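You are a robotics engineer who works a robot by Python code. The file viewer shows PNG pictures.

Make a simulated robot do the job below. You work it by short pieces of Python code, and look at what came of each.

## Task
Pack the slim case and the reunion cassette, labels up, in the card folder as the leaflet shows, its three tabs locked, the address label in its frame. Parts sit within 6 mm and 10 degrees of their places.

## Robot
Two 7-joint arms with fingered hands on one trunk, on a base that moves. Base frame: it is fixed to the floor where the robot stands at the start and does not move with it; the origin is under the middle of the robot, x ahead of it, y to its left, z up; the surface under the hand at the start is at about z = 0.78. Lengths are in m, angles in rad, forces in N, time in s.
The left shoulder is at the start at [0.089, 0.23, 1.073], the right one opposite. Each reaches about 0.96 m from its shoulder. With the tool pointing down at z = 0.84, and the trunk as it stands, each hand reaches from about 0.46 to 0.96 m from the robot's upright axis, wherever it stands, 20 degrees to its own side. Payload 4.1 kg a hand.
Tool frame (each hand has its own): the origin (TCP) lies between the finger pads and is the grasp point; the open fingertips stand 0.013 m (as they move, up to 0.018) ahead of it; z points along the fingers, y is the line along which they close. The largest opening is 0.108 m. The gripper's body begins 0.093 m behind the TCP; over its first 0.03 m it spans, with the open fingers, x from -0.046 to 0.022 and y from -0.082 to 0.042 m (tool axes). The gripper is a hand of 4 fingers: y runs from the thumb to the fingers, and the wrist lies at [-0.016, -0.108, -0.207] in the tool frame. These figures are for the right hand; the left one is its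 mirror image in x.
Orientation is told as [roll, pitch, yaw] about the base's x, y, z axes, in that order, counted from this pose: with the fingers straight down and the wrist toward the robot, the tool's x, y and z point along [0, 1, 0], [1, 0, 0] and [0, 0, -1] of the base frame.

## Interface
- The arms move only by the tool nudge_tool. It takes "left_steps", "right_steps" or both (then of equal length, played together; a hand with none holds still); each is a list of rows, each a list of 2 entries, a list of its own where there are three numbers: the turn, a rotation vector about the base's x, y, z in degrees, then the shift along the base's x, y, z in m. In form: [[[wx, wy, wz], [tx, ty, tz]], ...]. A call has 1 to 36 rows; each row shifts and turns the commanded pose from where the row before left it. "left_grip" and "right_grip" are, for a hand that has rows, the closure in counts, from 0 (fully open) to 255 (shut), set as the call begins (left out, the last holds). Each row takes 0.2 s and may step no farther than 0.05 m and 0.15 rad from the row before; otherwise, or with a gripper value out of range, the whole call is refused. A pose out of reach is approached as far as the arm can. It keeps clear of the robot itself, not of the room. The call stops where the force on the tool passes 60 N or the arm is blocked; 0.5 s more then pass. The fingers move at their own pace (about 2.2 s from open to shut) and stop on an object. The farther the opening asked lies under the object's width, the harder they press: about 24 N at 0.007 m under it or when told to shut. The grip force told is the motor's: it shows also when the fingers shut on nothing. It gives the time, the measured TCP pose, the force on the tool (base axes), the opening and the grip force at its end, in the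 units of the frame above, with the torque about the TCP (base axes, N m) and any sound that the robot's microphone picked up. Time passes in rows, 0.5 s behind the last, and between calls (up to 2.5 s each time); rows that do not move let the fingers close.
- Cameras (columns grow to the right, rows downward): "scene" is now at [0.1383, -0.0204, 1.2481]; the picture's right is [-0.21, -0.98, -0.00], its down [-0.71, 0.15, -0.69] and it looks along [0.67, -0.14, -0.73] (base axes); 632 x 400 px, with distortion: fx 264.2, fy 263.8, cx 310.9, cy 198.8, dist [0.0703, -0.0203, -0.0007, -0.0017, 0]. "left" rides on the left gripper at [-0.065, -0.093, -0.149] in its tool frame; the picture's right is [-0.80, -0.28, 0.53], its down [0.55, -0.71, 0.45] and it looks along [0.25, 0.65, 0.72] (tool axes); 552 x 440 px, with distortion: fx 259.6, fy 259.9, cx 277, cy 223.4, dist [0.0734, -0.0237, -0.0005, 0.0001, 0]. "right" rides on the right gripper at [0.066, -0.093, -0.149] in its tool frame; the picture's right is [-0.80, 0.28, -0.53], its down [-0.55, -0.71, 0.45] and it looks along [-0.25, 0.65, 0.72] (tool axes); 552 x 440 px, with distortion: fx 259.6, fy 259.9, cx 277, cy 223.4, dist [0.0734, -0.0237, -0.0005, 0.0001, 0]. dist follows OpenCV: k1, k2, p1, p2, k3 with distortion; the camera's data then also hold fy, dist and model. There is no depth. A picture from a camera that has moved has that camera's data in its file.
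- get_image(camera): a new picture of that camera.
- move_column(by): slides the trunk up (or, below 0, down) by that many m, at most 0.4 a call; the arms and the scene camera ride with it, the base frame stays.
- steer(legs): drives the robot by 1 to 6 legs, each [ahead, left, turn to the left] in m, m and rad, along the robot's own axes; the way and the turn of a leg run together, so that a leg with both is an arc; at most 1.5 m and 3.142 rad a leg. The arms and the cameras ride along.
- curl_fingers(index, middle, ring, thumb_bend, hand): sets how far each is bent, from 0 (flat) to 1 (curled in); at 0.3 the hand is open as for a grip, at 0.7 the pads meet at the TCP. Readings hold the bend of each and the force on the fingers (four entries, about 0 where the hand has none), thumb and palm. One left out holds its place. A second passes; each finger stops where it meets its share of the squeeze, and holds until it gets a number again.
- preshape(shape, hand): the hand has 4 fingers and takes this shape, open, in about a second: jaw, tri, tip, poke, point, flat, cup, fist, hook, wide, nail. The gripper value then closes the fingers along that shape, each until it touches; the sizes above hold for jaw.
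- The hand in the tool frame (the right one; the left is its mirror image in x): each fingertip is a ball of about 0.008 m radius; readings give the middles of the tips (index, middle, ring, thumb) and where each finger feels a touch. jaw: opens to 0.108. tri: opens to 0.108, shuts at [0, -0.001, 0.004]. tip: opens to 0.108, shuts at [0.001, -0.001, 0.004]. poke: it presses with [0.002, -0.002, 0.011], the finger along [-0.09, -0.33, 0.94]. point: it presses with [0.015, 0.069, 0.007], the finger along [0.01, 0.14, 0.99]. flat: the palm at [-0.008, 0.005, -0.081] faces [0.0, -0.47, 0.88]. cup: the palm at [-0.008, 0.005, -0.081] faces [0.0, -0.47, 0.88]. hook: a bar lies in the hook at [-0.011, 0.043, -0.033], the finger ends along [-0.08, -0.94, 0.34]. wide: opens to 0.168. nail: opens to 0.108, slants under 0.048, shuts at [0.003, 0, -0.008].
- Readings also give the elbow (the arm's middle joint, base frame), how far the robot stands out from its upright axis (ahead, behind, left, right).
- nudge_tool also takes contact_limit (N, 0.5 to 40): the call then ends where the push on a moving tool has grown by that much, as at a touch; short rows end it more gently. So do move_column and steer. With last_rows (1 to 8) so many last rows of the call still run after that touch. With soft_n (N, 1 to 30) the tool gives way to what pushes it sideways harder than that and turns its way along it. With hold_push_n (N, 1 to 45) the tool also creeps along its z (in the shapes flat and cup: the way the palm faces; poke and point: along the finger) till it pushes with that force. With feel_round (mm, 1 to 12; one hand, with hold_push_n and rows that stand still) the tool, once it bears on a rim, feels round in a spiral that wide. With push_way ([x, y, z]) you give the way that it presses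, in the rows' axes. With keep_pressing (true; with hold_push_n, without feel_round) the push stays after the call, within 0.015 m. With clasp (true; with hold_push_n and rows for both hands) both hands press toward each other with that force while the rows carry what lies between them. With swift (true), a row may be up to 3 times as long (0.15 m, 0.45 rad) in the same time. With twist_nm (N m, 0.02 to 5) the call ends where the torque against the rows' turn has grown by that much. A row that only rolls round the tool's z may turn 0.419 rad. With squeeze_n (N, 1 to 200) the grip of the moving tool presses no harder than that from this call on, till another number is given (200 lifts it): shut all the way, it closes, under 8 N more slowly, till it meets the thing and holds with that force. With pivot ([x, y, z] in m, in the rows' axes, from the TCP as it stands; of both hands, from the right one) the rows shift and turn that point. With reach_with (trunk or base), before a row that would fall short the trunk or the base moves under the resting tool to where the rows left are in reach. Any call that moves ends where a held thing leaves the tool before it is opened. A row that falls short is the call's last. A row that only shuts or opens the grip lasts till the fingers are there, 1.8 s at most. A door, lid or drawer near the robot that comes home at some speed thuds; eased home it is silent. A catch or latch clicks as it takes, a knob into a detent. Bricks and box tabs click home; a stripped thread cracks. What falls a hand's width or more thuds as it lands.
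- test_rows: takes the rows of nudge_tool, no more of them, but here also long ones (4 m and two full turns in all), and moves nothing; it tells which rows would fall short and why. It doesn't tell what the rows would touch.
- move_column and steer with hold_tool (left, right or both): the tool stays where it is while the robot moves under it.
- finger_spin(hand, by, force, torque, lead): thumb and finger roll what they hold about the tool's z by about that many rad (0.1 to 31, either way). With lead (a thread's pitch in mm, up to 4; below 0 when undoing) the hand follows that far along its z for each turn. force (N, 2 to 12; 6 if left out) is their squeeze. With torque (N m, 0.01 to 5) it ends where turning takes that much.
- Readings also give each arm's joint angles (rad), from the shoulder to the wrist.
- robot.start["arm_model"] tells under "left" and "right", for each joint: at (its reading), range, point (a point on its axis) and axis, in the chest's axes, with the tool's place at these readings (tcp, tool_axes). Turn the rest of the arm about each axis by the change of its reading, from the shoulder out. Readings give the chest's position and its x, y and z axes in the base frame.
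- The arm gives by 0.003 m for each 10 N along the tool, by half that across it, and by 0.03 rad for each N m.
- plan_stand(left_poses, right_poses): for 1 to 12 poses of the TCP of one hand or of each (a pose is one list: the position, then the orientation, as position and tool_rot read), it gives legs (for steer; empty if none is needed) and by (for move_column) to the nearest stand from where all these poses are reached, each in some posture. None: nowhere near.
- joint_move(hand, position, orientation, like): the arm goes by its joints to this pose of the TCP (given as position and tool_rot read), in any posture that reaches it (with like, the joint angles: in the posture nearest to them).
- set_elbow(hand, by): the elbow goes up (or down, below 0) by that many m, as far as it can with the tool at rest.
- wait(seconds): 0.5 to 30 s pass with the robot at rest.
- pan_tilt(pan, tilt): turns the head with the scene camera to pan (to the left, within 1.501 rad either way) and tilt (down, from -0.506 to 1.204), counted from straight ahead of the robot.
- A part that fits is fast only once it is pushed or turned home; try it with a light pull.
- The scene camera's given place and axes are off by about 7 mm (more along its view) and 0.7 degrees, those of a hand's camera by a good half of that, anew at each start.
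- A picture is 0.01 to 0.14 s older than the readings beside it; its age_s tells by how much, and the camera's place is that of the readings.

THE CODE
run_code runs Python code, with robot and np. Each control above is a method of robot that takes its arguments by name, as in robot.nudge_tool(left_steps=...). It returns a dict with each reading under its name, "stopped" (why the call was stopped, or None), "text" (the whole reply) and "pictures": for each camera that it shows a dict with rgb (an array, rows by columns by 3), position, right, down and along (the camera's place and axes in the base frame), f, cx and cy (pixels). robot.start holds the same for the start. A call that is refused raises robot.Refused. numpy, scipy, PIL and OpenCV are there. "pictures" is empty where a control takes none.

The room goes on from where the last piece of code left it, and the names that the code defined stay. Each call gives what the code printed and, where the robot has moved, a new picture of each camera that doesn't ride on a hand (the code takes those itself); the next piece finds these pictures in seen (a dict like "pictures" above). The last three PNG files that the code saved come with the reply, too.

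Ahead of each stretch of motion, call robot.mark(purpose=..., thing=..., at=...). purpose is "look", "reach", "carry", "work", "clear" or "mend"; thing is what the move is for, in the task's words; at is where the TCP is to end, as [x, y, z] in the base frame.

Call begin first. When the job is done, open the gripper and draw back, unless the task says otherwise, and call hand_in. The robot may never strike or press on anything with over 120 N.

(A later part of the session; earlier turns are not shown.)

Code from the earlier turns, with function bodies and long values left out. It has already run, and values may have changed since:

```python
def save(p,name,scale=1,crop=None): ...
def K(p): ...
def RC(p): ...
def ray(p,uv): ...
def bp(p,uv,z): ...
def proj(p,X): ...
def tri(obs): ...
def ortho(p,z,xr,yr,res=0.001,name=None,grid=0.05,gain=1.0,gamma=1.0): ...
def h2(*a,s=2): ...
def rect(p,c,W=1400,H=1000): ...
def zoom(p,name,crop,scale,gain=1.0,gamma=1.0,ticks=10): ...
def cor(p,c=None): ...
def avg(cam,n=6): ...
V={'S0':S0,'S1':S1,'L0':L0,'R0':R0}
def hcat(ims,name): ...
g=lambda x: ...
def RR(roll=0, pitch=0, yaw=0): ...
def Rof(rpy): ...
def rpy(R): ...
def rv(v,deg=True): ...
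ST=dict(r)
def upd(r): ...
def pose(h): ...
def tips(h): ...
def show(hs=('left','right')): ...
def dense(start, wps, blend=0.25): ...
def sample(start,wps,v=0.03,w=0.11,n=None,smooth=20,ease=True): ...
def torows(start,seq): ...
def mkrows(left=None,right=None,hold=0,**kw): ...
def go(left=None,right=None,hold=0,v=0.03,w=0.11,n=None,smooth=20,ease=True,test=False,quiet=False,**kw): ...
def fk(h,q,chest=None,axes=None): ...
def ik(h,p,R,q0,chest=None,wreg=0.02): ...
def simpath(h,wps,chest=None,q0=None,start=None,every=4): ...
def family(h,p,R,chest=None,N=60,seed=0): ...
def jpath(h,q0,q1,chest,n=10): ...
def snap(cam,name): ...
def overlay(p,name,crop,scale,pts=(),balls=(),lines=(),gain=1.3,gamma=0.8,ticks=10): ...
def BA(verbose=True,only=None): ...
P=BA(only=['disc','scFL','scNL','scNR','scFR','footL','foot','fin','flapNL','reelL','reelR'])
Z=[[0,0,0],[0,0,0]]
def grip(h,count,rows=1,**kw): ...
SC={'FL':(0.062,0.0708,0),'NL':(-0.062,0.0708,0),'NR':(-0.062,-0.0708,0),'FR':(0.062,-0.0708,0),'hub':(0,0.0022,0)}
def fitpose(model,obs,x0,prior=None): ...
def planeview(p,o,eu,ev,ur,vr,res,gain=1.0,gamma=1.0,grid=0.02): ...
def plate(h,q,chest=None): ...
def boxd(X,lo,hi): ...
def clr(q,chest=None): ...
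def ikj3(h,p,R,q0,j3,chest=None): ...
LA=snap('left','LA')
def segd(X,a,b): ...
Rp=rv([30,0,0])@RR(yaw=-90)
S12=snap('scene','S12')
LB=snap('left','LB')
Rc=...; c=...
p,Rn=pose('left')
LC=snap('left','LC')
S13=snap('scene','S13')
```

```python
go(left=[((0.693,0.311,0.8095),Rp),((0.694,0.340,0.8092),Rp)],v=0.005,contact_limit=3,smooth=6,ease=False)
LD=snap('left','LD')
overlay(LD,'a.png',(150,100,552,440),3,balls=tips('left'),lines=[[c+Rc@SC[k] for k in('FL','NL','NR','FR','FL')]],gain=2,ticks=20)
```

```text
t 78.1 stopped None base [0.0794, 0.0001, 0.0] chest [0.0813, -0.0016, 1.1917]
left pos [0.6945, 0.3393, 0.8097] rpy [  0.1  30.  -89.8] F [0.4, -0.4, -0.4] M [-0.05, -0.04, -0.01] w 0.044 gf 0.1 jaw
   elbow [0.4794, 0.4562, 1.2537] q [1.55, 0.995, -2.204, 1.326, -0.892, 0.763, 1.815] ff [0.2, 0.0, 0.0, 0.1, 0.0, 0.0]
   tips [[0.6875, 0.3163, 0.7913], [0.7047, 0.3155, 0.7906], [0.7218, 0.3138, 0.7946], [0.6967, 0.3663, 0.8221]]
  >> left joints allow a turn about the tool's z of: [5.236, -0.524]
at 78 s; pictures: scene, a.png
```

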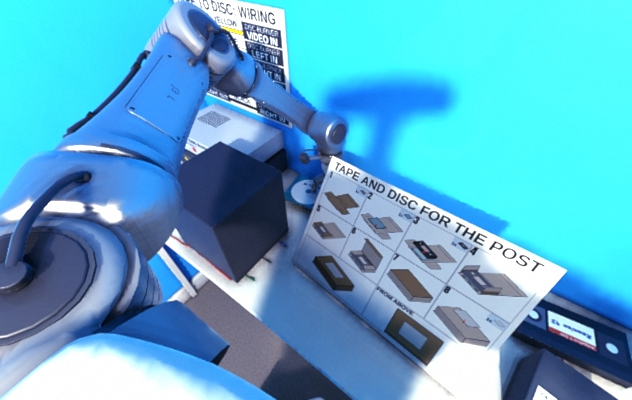

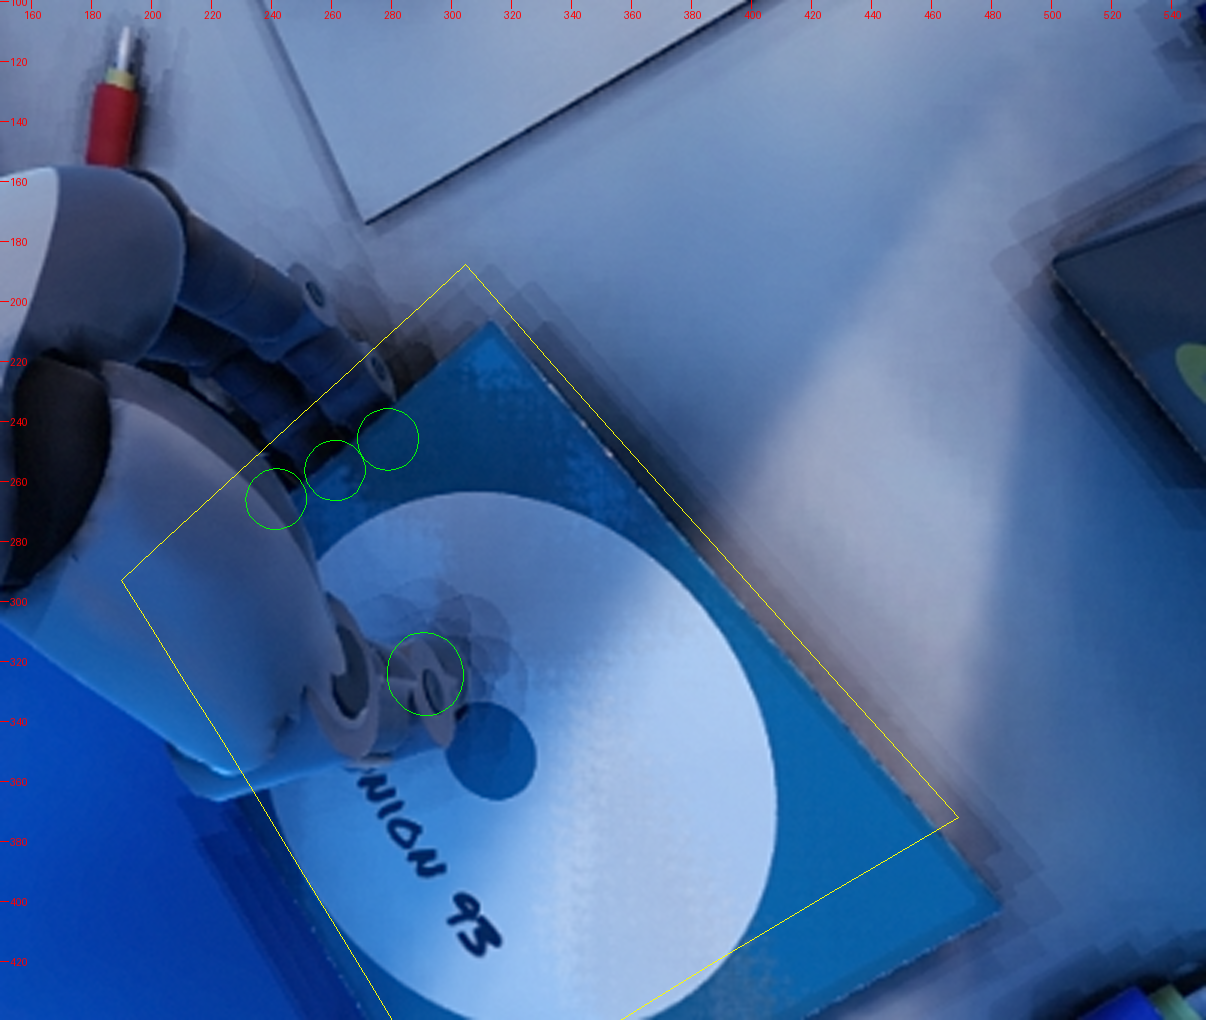

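```python
r=grip('left',255,rows=4,squeeze_n=4); print(ST['left_fingertips'])
LE=snap('left','LE')
overlay(LE,'a.png',(150,100,552,440),3,balls=tips('left'),gain=2,ticks=20)
```

```text
t 80.7 stopped None base [0.0794, 0.0001, 0.0] chest [0.0811, -0.0018, 1.1917]
left pos [0.6936, 0.3401, 0.8097] rpy [  0.2  30.1 -89.6] F [0.2, -0.2, 1.5] M [0.1, 0.0, -0.02] w 0.0157 gf 3.9 jaw
   elbow [0.4804, 0.452, 1.2557] q [1.552, 0.993, -2.206, 1.326, -0.895, 0.761, 1.819] ff [3.7, 0.5, 0.3, 0.1, 4.8, 0.1]
   tips [[0.6845, 0.3318, 0.8], [0.7046, 0.3307, 0.8012], [0.7216, 0.3278, 0.8028], [0.6942, 0.3598, 0.8176]]
  >> left_mean force: [-0.04, -0.27, 0.57]
  >> left_touch: [[-0.0099, 0.0106, -0.0045], [0.0103, 0.0057, 0.0058], [0.0267, 0.009, -0.0029], [0.0013, -0.0181, 0.0075]]
  >> right_mean force: [0.02, 0.09, -0.03]
  >> left joints allow a turn about the tool's z of: [5.236, -0.524]
[[-0.0092, 0.012, 0.0042], [0.0109, 0.0125, 0.0026], [0.0279, 0.0143, -0.0002], [0.0007, -0.021, 0.003]]
at 81 s; pictures: scene, a.png
```

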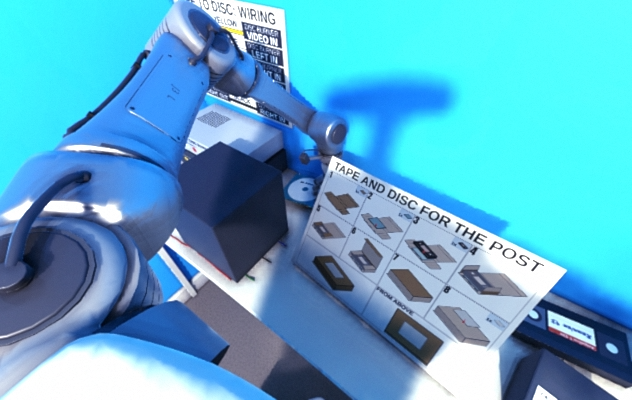

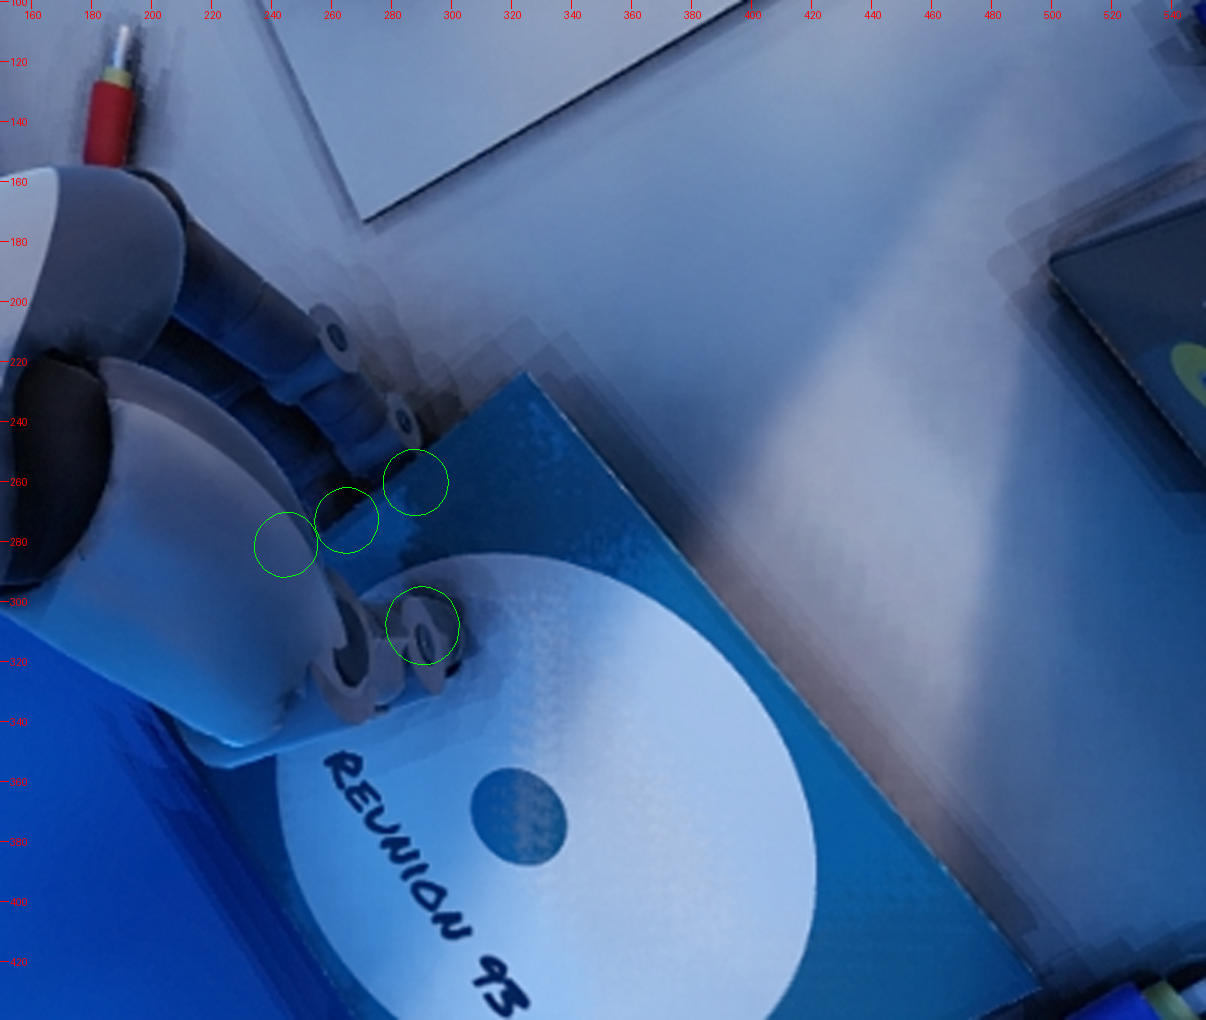

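```python
p,Rn=pose('left')
go(left=[(p+[-0.002,0.004,0.05],Rn)],v=0.008,squeeze_n=5); print(ST['left_fingertips'])
LF=snap('left','LF')
overlay(LF,'a.png',(150,100,552,440),3,balls=tips('left'),gain=2,ticks=20)
```

```text
t 83.0 stopped None base [0.0794, 0.0001, 0.0] chest [0.0813, -0.0016, 1.1917]
left pos [0.691, 0.345, 0.8591] rpy [  0.2  29.8 -89.7] F [0.2, 0.5, 0.3] M [0.02, 0.01, -0.01] w 0.0085 gf 5.5 jaw
   elbow [0.4621, 0.4666, 1.2871] q [1.639, 1.059, -2.204, 1.388, -0.904, 0.829, 1.834] ff [1.4, 0.3, 0.2, 0.0, 1.6, 0.1]
   tips [[0.6835, 0.3414, 0.853], [0.6997, 0.3393, 0.8526], [0.719, 0.337, 0.8542], [0.6914, 0.3581, 0.8646]]
  >> left_touch: [[-0.0085, 0.0001, 0.0015], -, -, [0.0002, -0.0068, 0.0047]]
  >> left joints allow a turn about the tool's z of: [5.236, -0.524]
[[-0.0075, 0.0061, 0.0035], [0.0087, 0.0082, 0.0028], [0.028, 0.0095, 0.0003], [0.0005, -0.0141, 0.0017]]
at 83 s; pictures: scene, a.png
```

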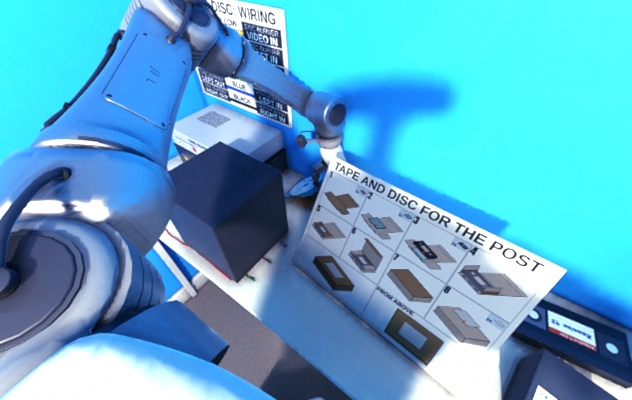

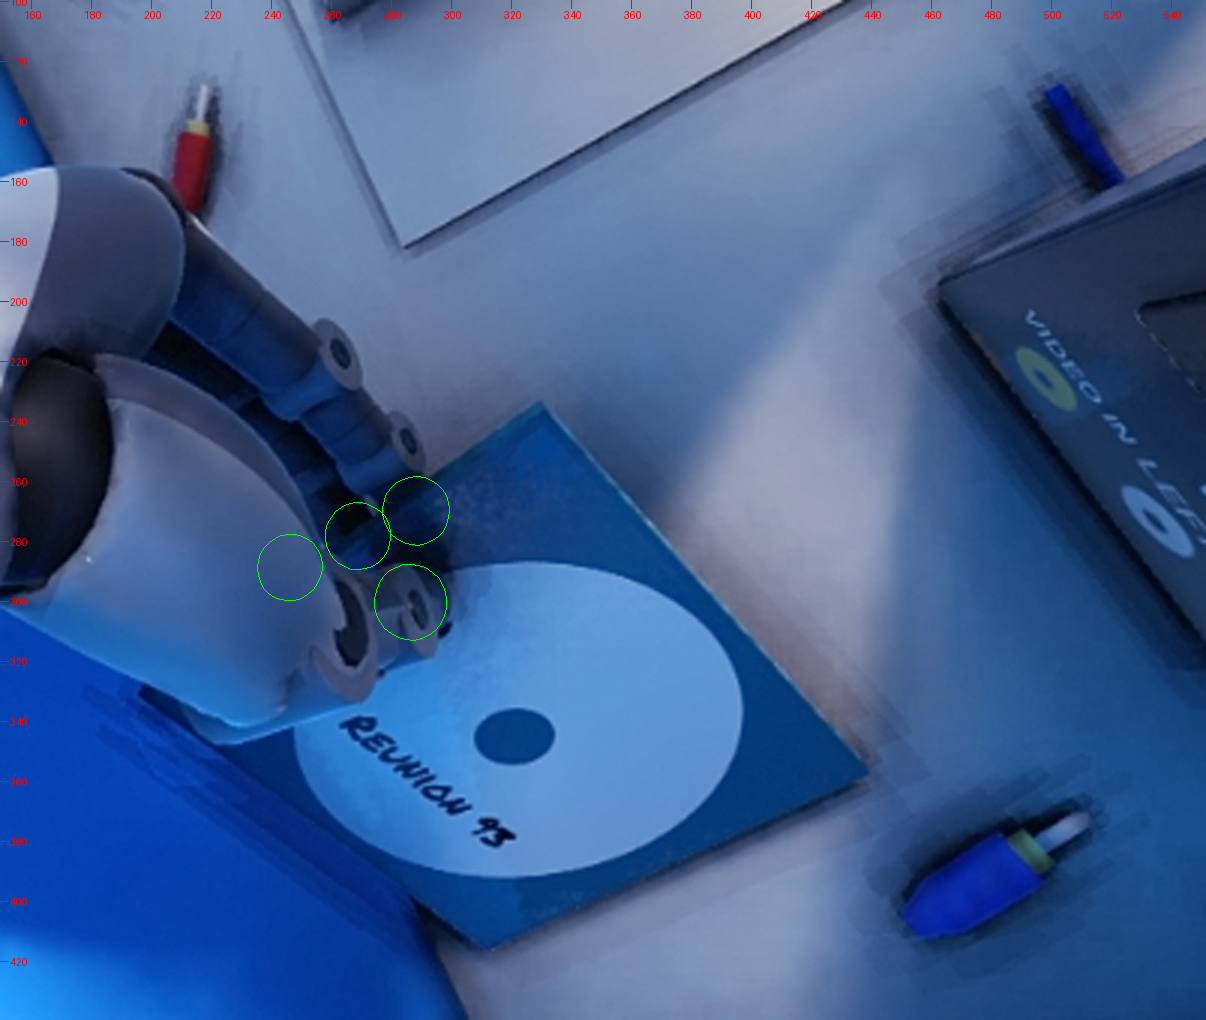

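```python
c,Rc=fitpose(SC,[('LF','NR',(329.7,233.5)),('LF','NL',(438.7,356.5)),('LF','FL',(311.5,415)),('LF','hub',(320.7,344.8))],[0.69,0.39,0.83,-0.6,0,0.12])
for k in SC: print(k,np.round(c+Rc@SC[k],4))
print('tips in case frame',np.round((tips('left')-c)@Rc,4))
```

```text
pos [0.6998 0.3984 0.8289] rpy [-34.3    2.93   2.69] res [ 0.1  0.7  0.5 -0.3 -0.3  0.5 -0.5 -1. ]
FL [0.7568 0.4597 0.7859]
NL [0.6331 0.4538 0.7923]
NR [0.6427 0.3372 0.872 ]
FR [0.7664 0.343  0.8656]
hub [0.6996 0.4002 0.8277]
tips in case frame [[-0.0201 -0.0594 -0.0126]
 [-0.004  -0.062  -0.0139]
 [ 0.015  -0.0661 -0.0136]
 [-0.012  -0.0528  0.0065]]
at 83 s; pictures: none, as the robot has not moved
```

```python
p,Rn=pose('left'); piv=np.array([p[0],0.455,0.781])
W=[(piv+rv([-a,0,0])@(p-piv),Rp) for a in(8,16,25)]; print(W[-1][0])
go(left=W,v=0.012,squeeze_n=5,hold=1); print(ST['left_fingertips'])
LG=snap('left','LG')
overlay(LG,'a.png',(180,180,480,440),4,balls=tips('left'),gain=2,ticks=10)
```

```text
[0.691      0.38831263 0.89827065]
t 85.1 stopped None base [0.0794, 0.0001, 0.0] chest [0.0819, -0.0004, 1.1956]
left pos [0.6908, 0.3904, 0.8993] rpy [ -0.1  30.3 -89.8] F [0.8, -0.1, -1.1] M [-0.01, 0.01, 0.0] w 0.0039 gf 5.2 jaw
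   elbow [0.4394, 0.4889, 1.2998] q [1.646, 1.162, -2.149, 1.365, -0.93, 0.941, 1.766] ff [2.1, 0.8, 0.4, 0.0, 3.2, 0.0]
   tips [[0.6822, 0.3888, 0.8938], [0.7003, 0.3871, 0.8942], [0.7183, 0.3853, 0.8962], [0.6903, 0.4045, 0.9039]]
  >> left_touch: [[-0.0079, -0.0018, 0.0045], [0.011, -0.0007, 0.0042], -, [-0.0007, -0.0074, 0.002]]
  >> left joints allow a turn about the tool's z of: [5.061, -0.698]
[[-0.0086, 0.0041, 0.004], [0.0095, 0.0054, 0.0027], [0.0275, 0.006, 0.0], [-0.0005, -0.0145, 0.0031]]
at 85 s; pictures: scene, a.png
```

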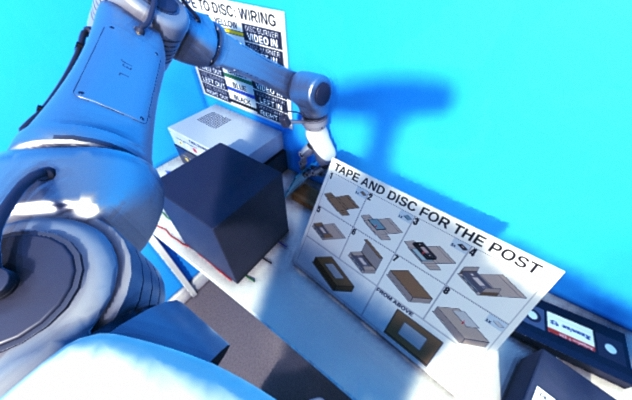

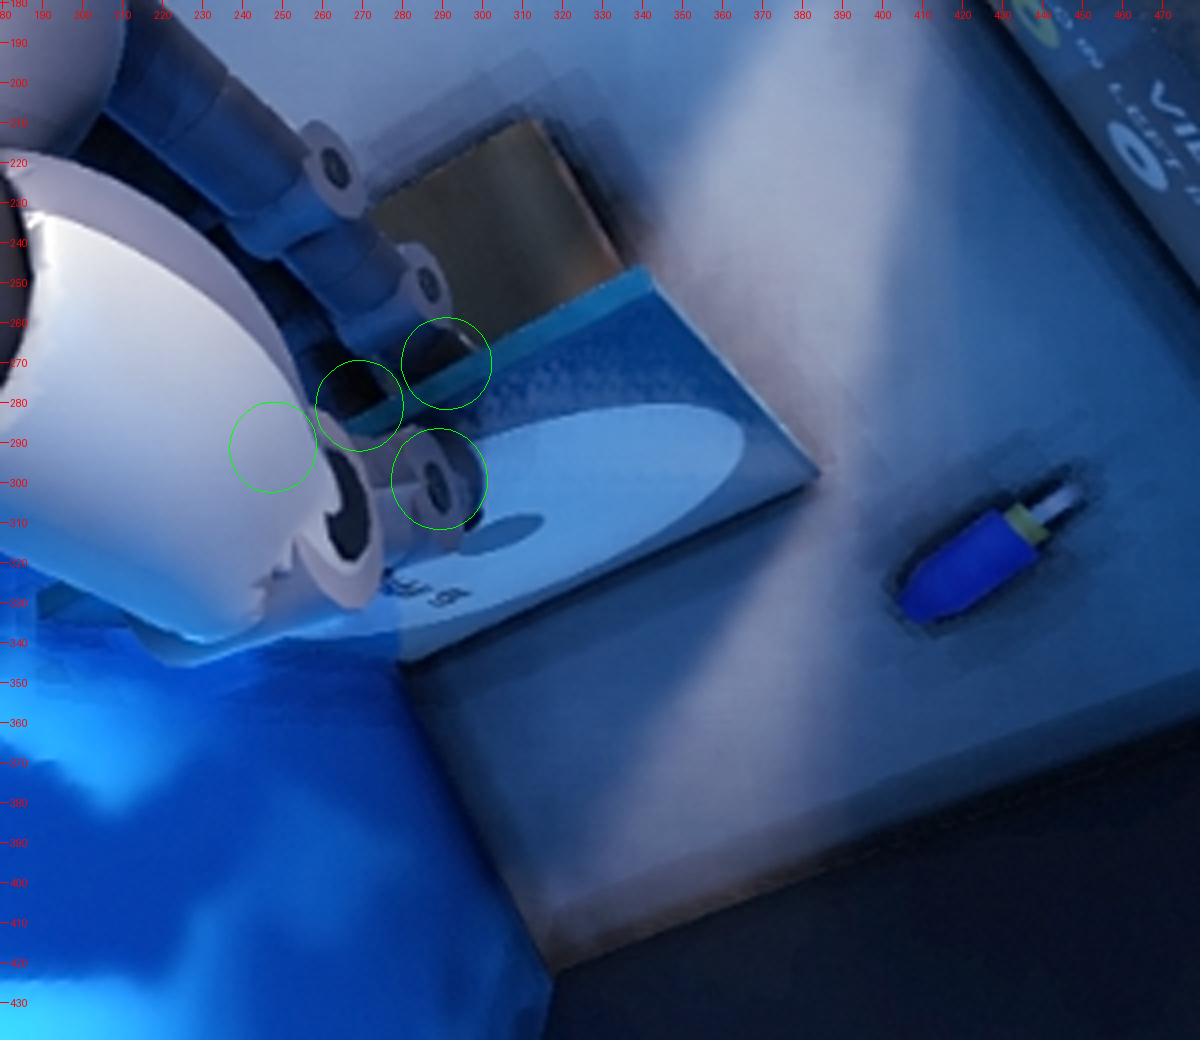

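```python
c,Rc=fitpose(SC,[('LG','NR',(342.5,251)),('LG','NL',(384.5,298)),('LG','FL',(280,345)),('LG','hub',(305,313)),('LG','FR',(189,334.5))],[0.69,0.42,0.85,-1.0,0,0.0])
for k in SC: print(k,np.round(c+Rc@SC[k],4))
print('tips in case frame',np.round((tips('left')-c)@Rc,4))
```

```text
pos [0.707  0.4234 0.8476] rpy [-64.12  -0.95  -2.89] res [ 0.6  0.2 -0.7  0.1  1.6  0.3 -1.  -0.3 -0.4 -0.2]
FL [0.7716 0.4511 0.7849]
NL [0.6477 0.4573 0.7828]
NR [0.6425 0.3957 0.9102]
FR [0.7663 0.3894 0.9123]
hub [0.7071 0.4243 0.8456]
tips in case frame [[-0.0223 -0.0575 -0.0118]
 [-0.0041 -0.058  -0.0125]
 [ 0.014  -0.0599 -0.0125]
 [-0.0149 -0.0595  0.007 ]]
at 85 s; pictures: none, as the robot has not moved
```

```python
p,Rn=pose('left')
r=upd(robot.nudge_tool(left_steps=[Z,Z],left_grip=222)); print(ST['left_grip_width'],ST['stopped'])
go(left=[(p+[0.005,0.0045,-0.010],Rp)],v=0.005,quiet=True)
r=grip('left',255,rows=1,squeeze_n=16)
p,Rn=pose('left')
go(left=[(p+[-0.015,0,0.022],Rp)],v=0.012); print(ST['left_fingertips'])
LH=snap('left','LH')
upd(robot.wait(seconds=2)); LI=snap('left','LI'); show('left')
a=zoom(LH,'a.png',(180,220,400,360),3.5,gain=2,gamma=0.8); b=zoom(LI,'a.png',(180,220,400,360),3.5,gain=2,gamma=0.8); hcat([a,b],'a.png')
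```

```text
0.0098 None
t 89.0 stopped None base [0.0794, 0.0001, 0.0] chest [0.0818, -0.0003, 1.1956]
left pos [0.6965, 0.3944, 0.8887] rpy [ -0.2  30.  -90.3] F [0.7, 0.8, 0.5] M [0.03, 0.02, 0.05] w 0.0001 gf 16.0 jaw
   elbow [0.4422, 0.4919, 1.2897] q [1.614, 1.148, -2.138, 1.332, -0.918, 0.934, 1.731] ff [9.3, 3.1, 2.0, 0.0, 14.3, 0.1]
   tips [[0.6887, 0.3929, 0.8821], [0.7062, 0.3905, 0.8833], [0.7246, 0.389, 0.886], [0.6957, 0.4055, 0.8914]]
  >> left_mean force: [0.07, 0.01, 0.44]
  >> left_touch: [[-0.0078, 0.0019, 0.0043], [0.0099, 0.0001, 0.0019], [0.0276, 0.0006, -0.0002], [0.0002, -0.0058, 0.0039]]
  >> right_mean force: [-0.09, 0.15, 0.06]
  >> left joints allow a turn about the tool's z of: [5.061, -0.698]
t 90.5 stopped None base [0.0794, 0.0001, 0.0] chest [0.0817, -0.0002, 1.1956]
left pos [0.6815, 0.3942, 0.9101] rpy [  0.1  30.  -89.8] F [-0.7, -0.3, -0.2] M [-0.05, 0.07, 0.02] w 0.0001 gf 16.2 jaw
   elbow [0.431, 0.5021, 1.3065] q [1.667, 1.201, -2.147, 1.41, -0.946, 0.944, 1.777] ff [9.8, 2.2, 1.9, 0.0, 13.8, 0.0]
   tips [[0.6737, 0.3927, 0.9035], [0.6917, 0.3911, 0.9036], [0.7093, 0.3894, 0.9074], [0.6807, 0.4053, 0.9128]]
  >> left_touch: [[-0.0082, -0.0003, 0.0053], [0.01, 0.0004, 0.0032], [0.0284, -0.0011, 0.0001], [0.0002, -0.0049, 0.0036]]
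  >> left joints allow a turn about the tool's z of: [5.061, -0.698]
[[-0.0078, 0.0046, 0.005], [0.0102, 0.006, 0.0041], [0.0278, 0.0056, -0.0001], [-0.0008, -0.011, 0.0032]]
t 92.5 stopped None base [0.0794, 0.0001, 0.0] chest [0.0818, -0.0002, 1.1956]
left pos [0.6815, 0.3941, 0.9099] rpy [ -0.1  30.  -89.8] F [-0.1, 0.2, -1.8] M [-0.02, 0.02, 0.01] w 0.0001 gf 15.7 jaw
   elbow [0.431, 0.5021, 1.3065] q [1.665, 1.199, -2.147, 1.41, -0.946, 0.944, 1.777] ff [10.1, 1.9, 2.8, 0.0, 14.6, 0.0]
   tips [[0.6715, 0.3935, 0.9035], [0.6917, 0.391, 0.9033], [0.709, 0.3892, 0.9074], [0.6807, 0.4052, 0.9126]]
  >> left_mean force: [-0.03, -0.02, -0.39]
  >> left_touch: [[-0.0098, -0.0006, 0.0044], [0.0098, -0.0005, 0.0025], [0.0278, -0.0002, 0.0003], [-0.0009, -0.0061, 0.0031]]
  >> right_mean force: [-0.17, 0.17, 0.02]
at 92 s; pictures: scene, a.png
```

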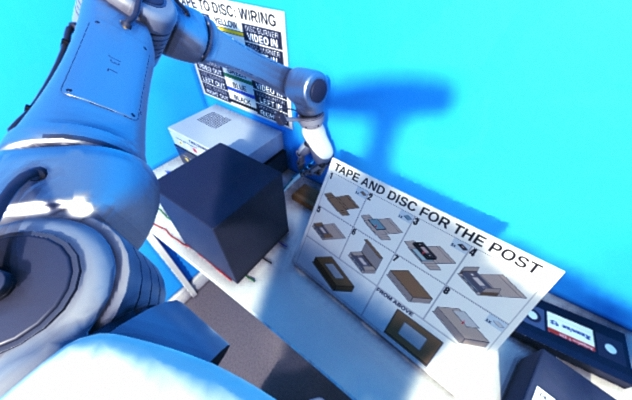

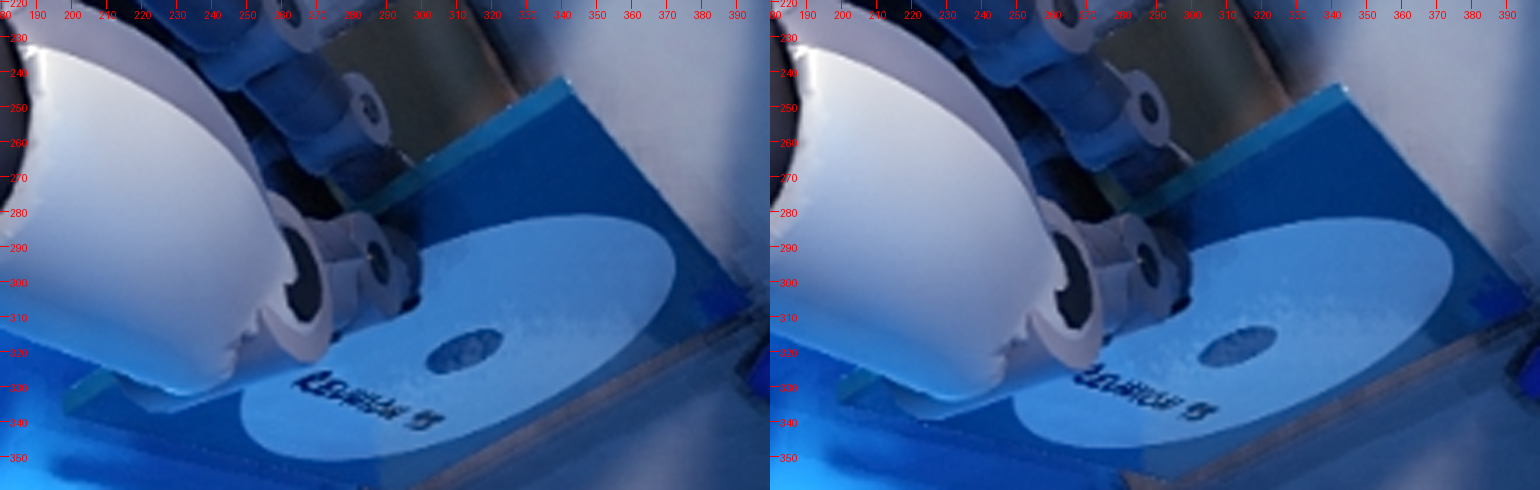

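```python
a=zoom(LH,'a.png',(185,230,410,375),6,gain=2.2,gamma=0.8); b=zoom(LI,'b.png',(185,230,410,375),6,gain=2.2,gamma=0.8)
```

```text
at 92 s; pictures: a.png, b.png
```

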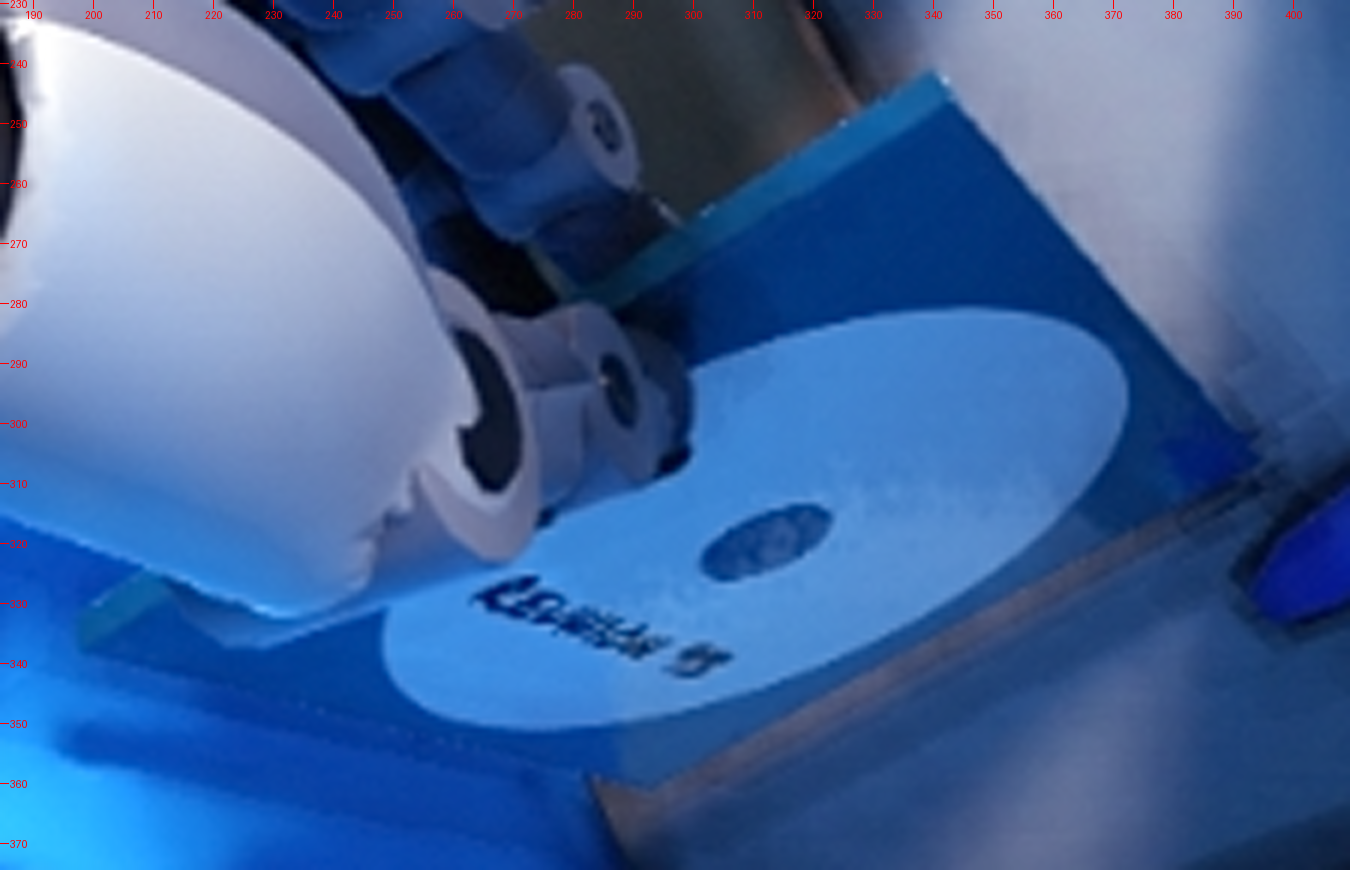

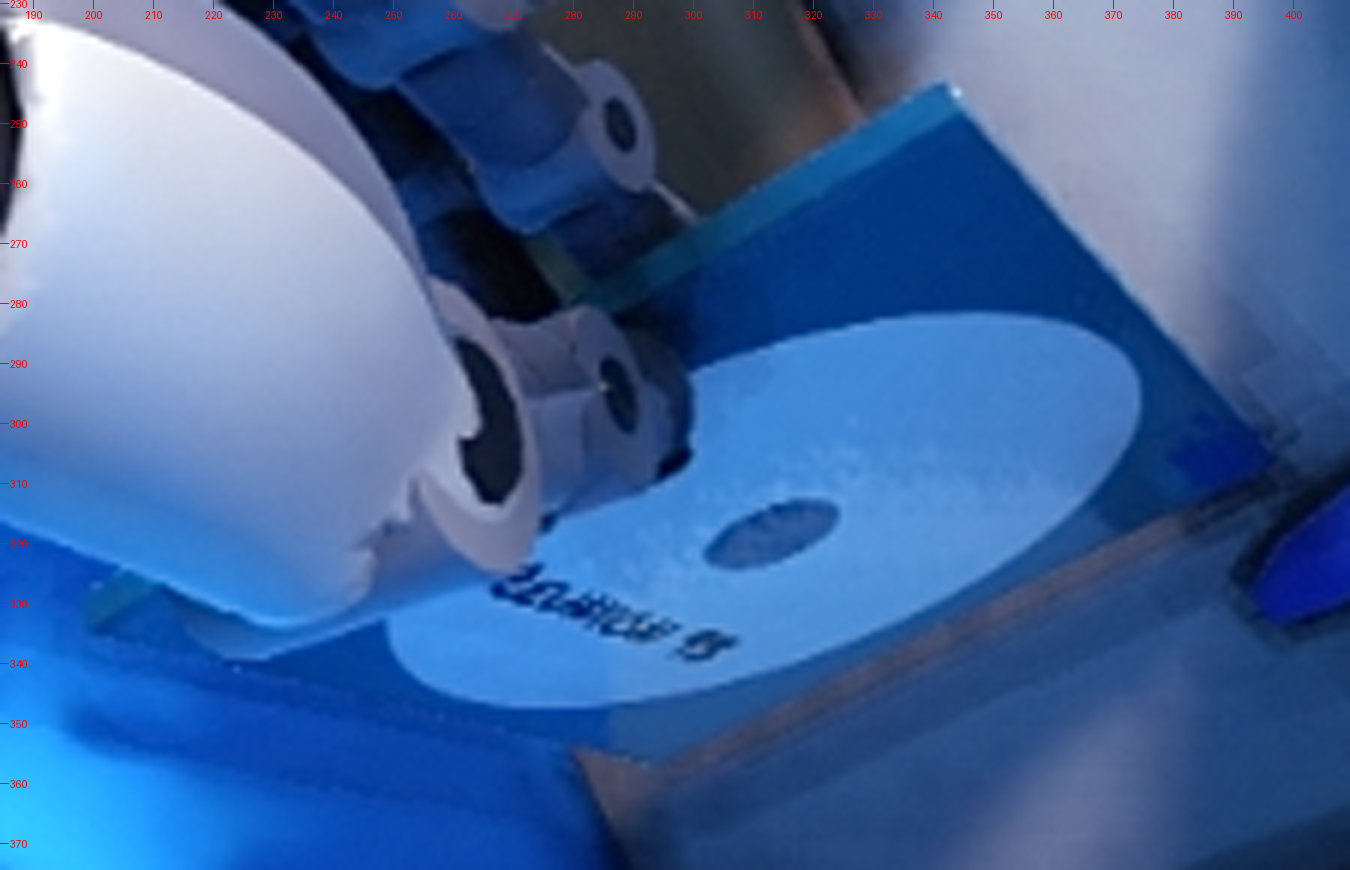

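```python
for v,o in[('LH',[('NR',(343,246.5)),('NL',(394,307.3)),('FL',(293,361)),('hub',(312.2,319.7)),('FR',(198,338.5))]),('LI',[('NR',(345,248.3)),('NL',(396,307)),('FL',(293.5,357)),('hub',(313,318.3)),('FR',(199,335))])]:
    c,Rc=fitpose(SC,[(v,k,uv) for k,uv in o],[0.69,0.42,0.87,-1.0,0,0.0])
    st=V[v]['st']; T=np.array(st['left_position'])+np.array(st['left_fingertips'])@Rof(st['left_tool_rot']).T
    print(np.round((T-c)@Rc,4).tolist())
```

```text
pos [0.6935 0.4341 0.8548] rpy [-58.36  -1.75   0.77] res [ 0.   0.2  0.2 -0.5 -0.2  0.3 -0.1  0.2  0.  -0.3]
[[-0.0189, -0.0635, -0.0092], [-0.0009, -0.0641, -0.011], [0.0168, -0.0679, -0.0109], [-0.0115, -0.0647, 0.0063]]
pos [0.6924 0.4333 0.8542] rpy [-58.84  -0.26  -0.72] res [ 0.   0.2  0.2 -0.4 -0.2  0.2 -0.1  0.1  0.  -0.2]
[[-0.0202, -0.063, -0.0088], [0.0001, -0.064, -0.0108], [0.0174, -0.0682, -0.0101], [-0.0111, -0.0647, 0.0061]]
at 92 s; pictures: none, as the robot has not moved
```

```python
Rv=RR(yaw=-90)
go(left=[((0.681,0.392,0.95),rv([24,0,0])@Rv),((0.681,0.385,0.955),Rv)],v=0.015,w=0.09,quiet=True)
go(left=[((0.681,0.385,0.932),Rv)],v=0.004,contact_limit=2,ease=False); print(ST['left_fingertips'])
LJ=snap('left','LJ'); zoom(LJ,'a.png',(150,150,450,400),4,gain=2,gamma=0.8)
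```

```text
t 97.5 stopped stopped in row 6 (left hand): the force on the tool changed by as much as was asked; the commanded pose now lies on the row's line, as far along as the tool got base [0.0794, 0.0001, 0.0] chest [0.0812, 0.0003, 1.1964]
left pos [0.6813, 0.3865, 0.9395] rpy [  0.3  -0.2 -90. ] F [-0.6, 0.4, 0.5] M [-0.01, 0.02, 0.02] w 0.0001 gf 16.1 jaw
   elbow [0.3804, 0.5511, 1.261] q [1.407, 1.346, -1.883, 1.314, -0.459, 1.093, 1.316] ff [11.1, 1.2, 1.6, 0.0, 13.9, 0.1]
   tips [[0.6748, 0.3808, 0.9341], [0.6907, 0.3804, 0.9361], [0.7096, 0.3811, 0.9411], [0.6807, 0.3966, 0.9358]]
  >> left_touch: [[-0.007, 0.0012, 0.0051], [0.0085, 0.0001, 0.0046], [0.0277, -0.0015, -0.0009], [-0.0003, -0.0048, 0.0027]]
  >> left joints allow a turn about the tool's z of: [4.712, -1.222]
  >> stopped in row 6 (left hand): the force on the tool changed by as much as was asked; the commanded pose now lies on the row's line, as far along as the tool got
[[-0.0065, 0.0057, 0.0054], [0.0094, 0.0061, 0.0035], [0.0283, 0.0054, -0.0014], [-0.0006, -0.0101, 0.0037]]
at 97 s; pictures: scene, a.png
```

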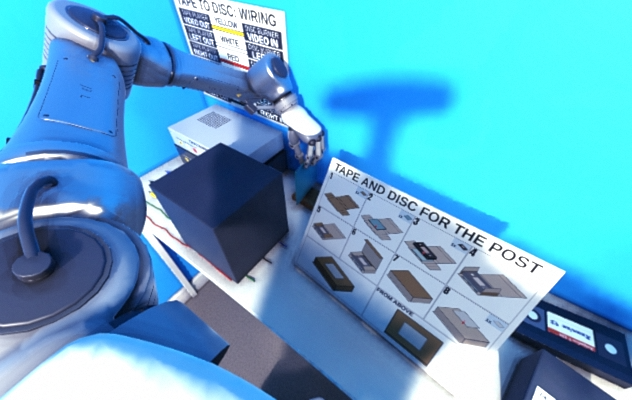

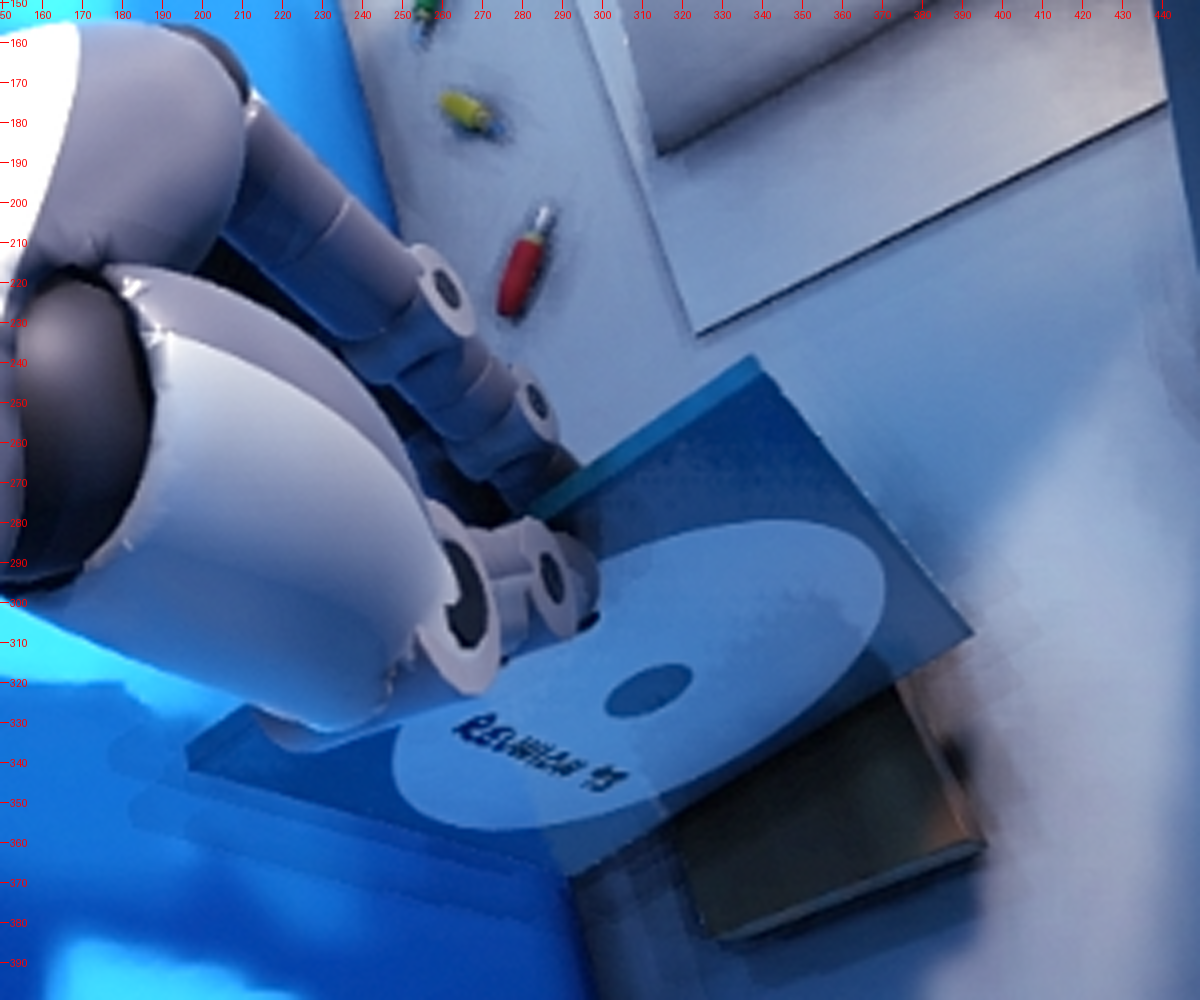

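```python
p,Rn=pose('left')
r=upd(robot.nudge_tool(left_steps=[Z,Z],left_grip=218)); print(ST['left_grip_width'],ST['stopped'])
go(left=[(p+[0.009,0.0015,-0.013],Rv)],v=0.006,quiet=True)
r=grip('left',255,rows=1,squeeze_n=14)
LK=snap('left','LK'); zoom(LK,'a.png',(150,150,450,400),4,gain=2,gamma=0.8)
```

```text
0.0172 None
t 101.7 stopped None base [0.0794, 0.0001, 0.0] chest [0.0812, 0.0002, 1.1965]
left pos [0.69, 0.387, 0.9273] rpy [ -0.5   0.  -89.9] F [0.2, 0.6, 0.4] M [-0.01, -0.02, 0.04] w 0.0003 gf 14.2 jaw
   elbow [0.3939, 0.5433, 1.2513] q [1.386, 1.306, -1.885, 1.255, -0.445, 1.11, 1.299] ff [7.5, 3.7, 1.6, 0.1, 12.7, 0.0]
   tips [[0.6812, 0.378, 0.9233], [0.7005, 0.381, 0.9223], [0.7174, 0.3832, 0.9263], [0.6885, 0.3955, 0.924]]
  >> left_mean force: [0.04, 0.01, 0.19]
  >> left_touch: [[-0.0088, 0.0043, 0.0039], [0.0089, 0.0012, 0.0045], [0.0264, -0.0017, 0.0], [-0.0004, -0.0035, 0.0032]]
  >> right_mean force: [0.15, 0.0, 0.18]
  >> left joints allow a turn about the tool's z of: [4.712, -1.222]
at 102 s; pictures: scene, a.png
```

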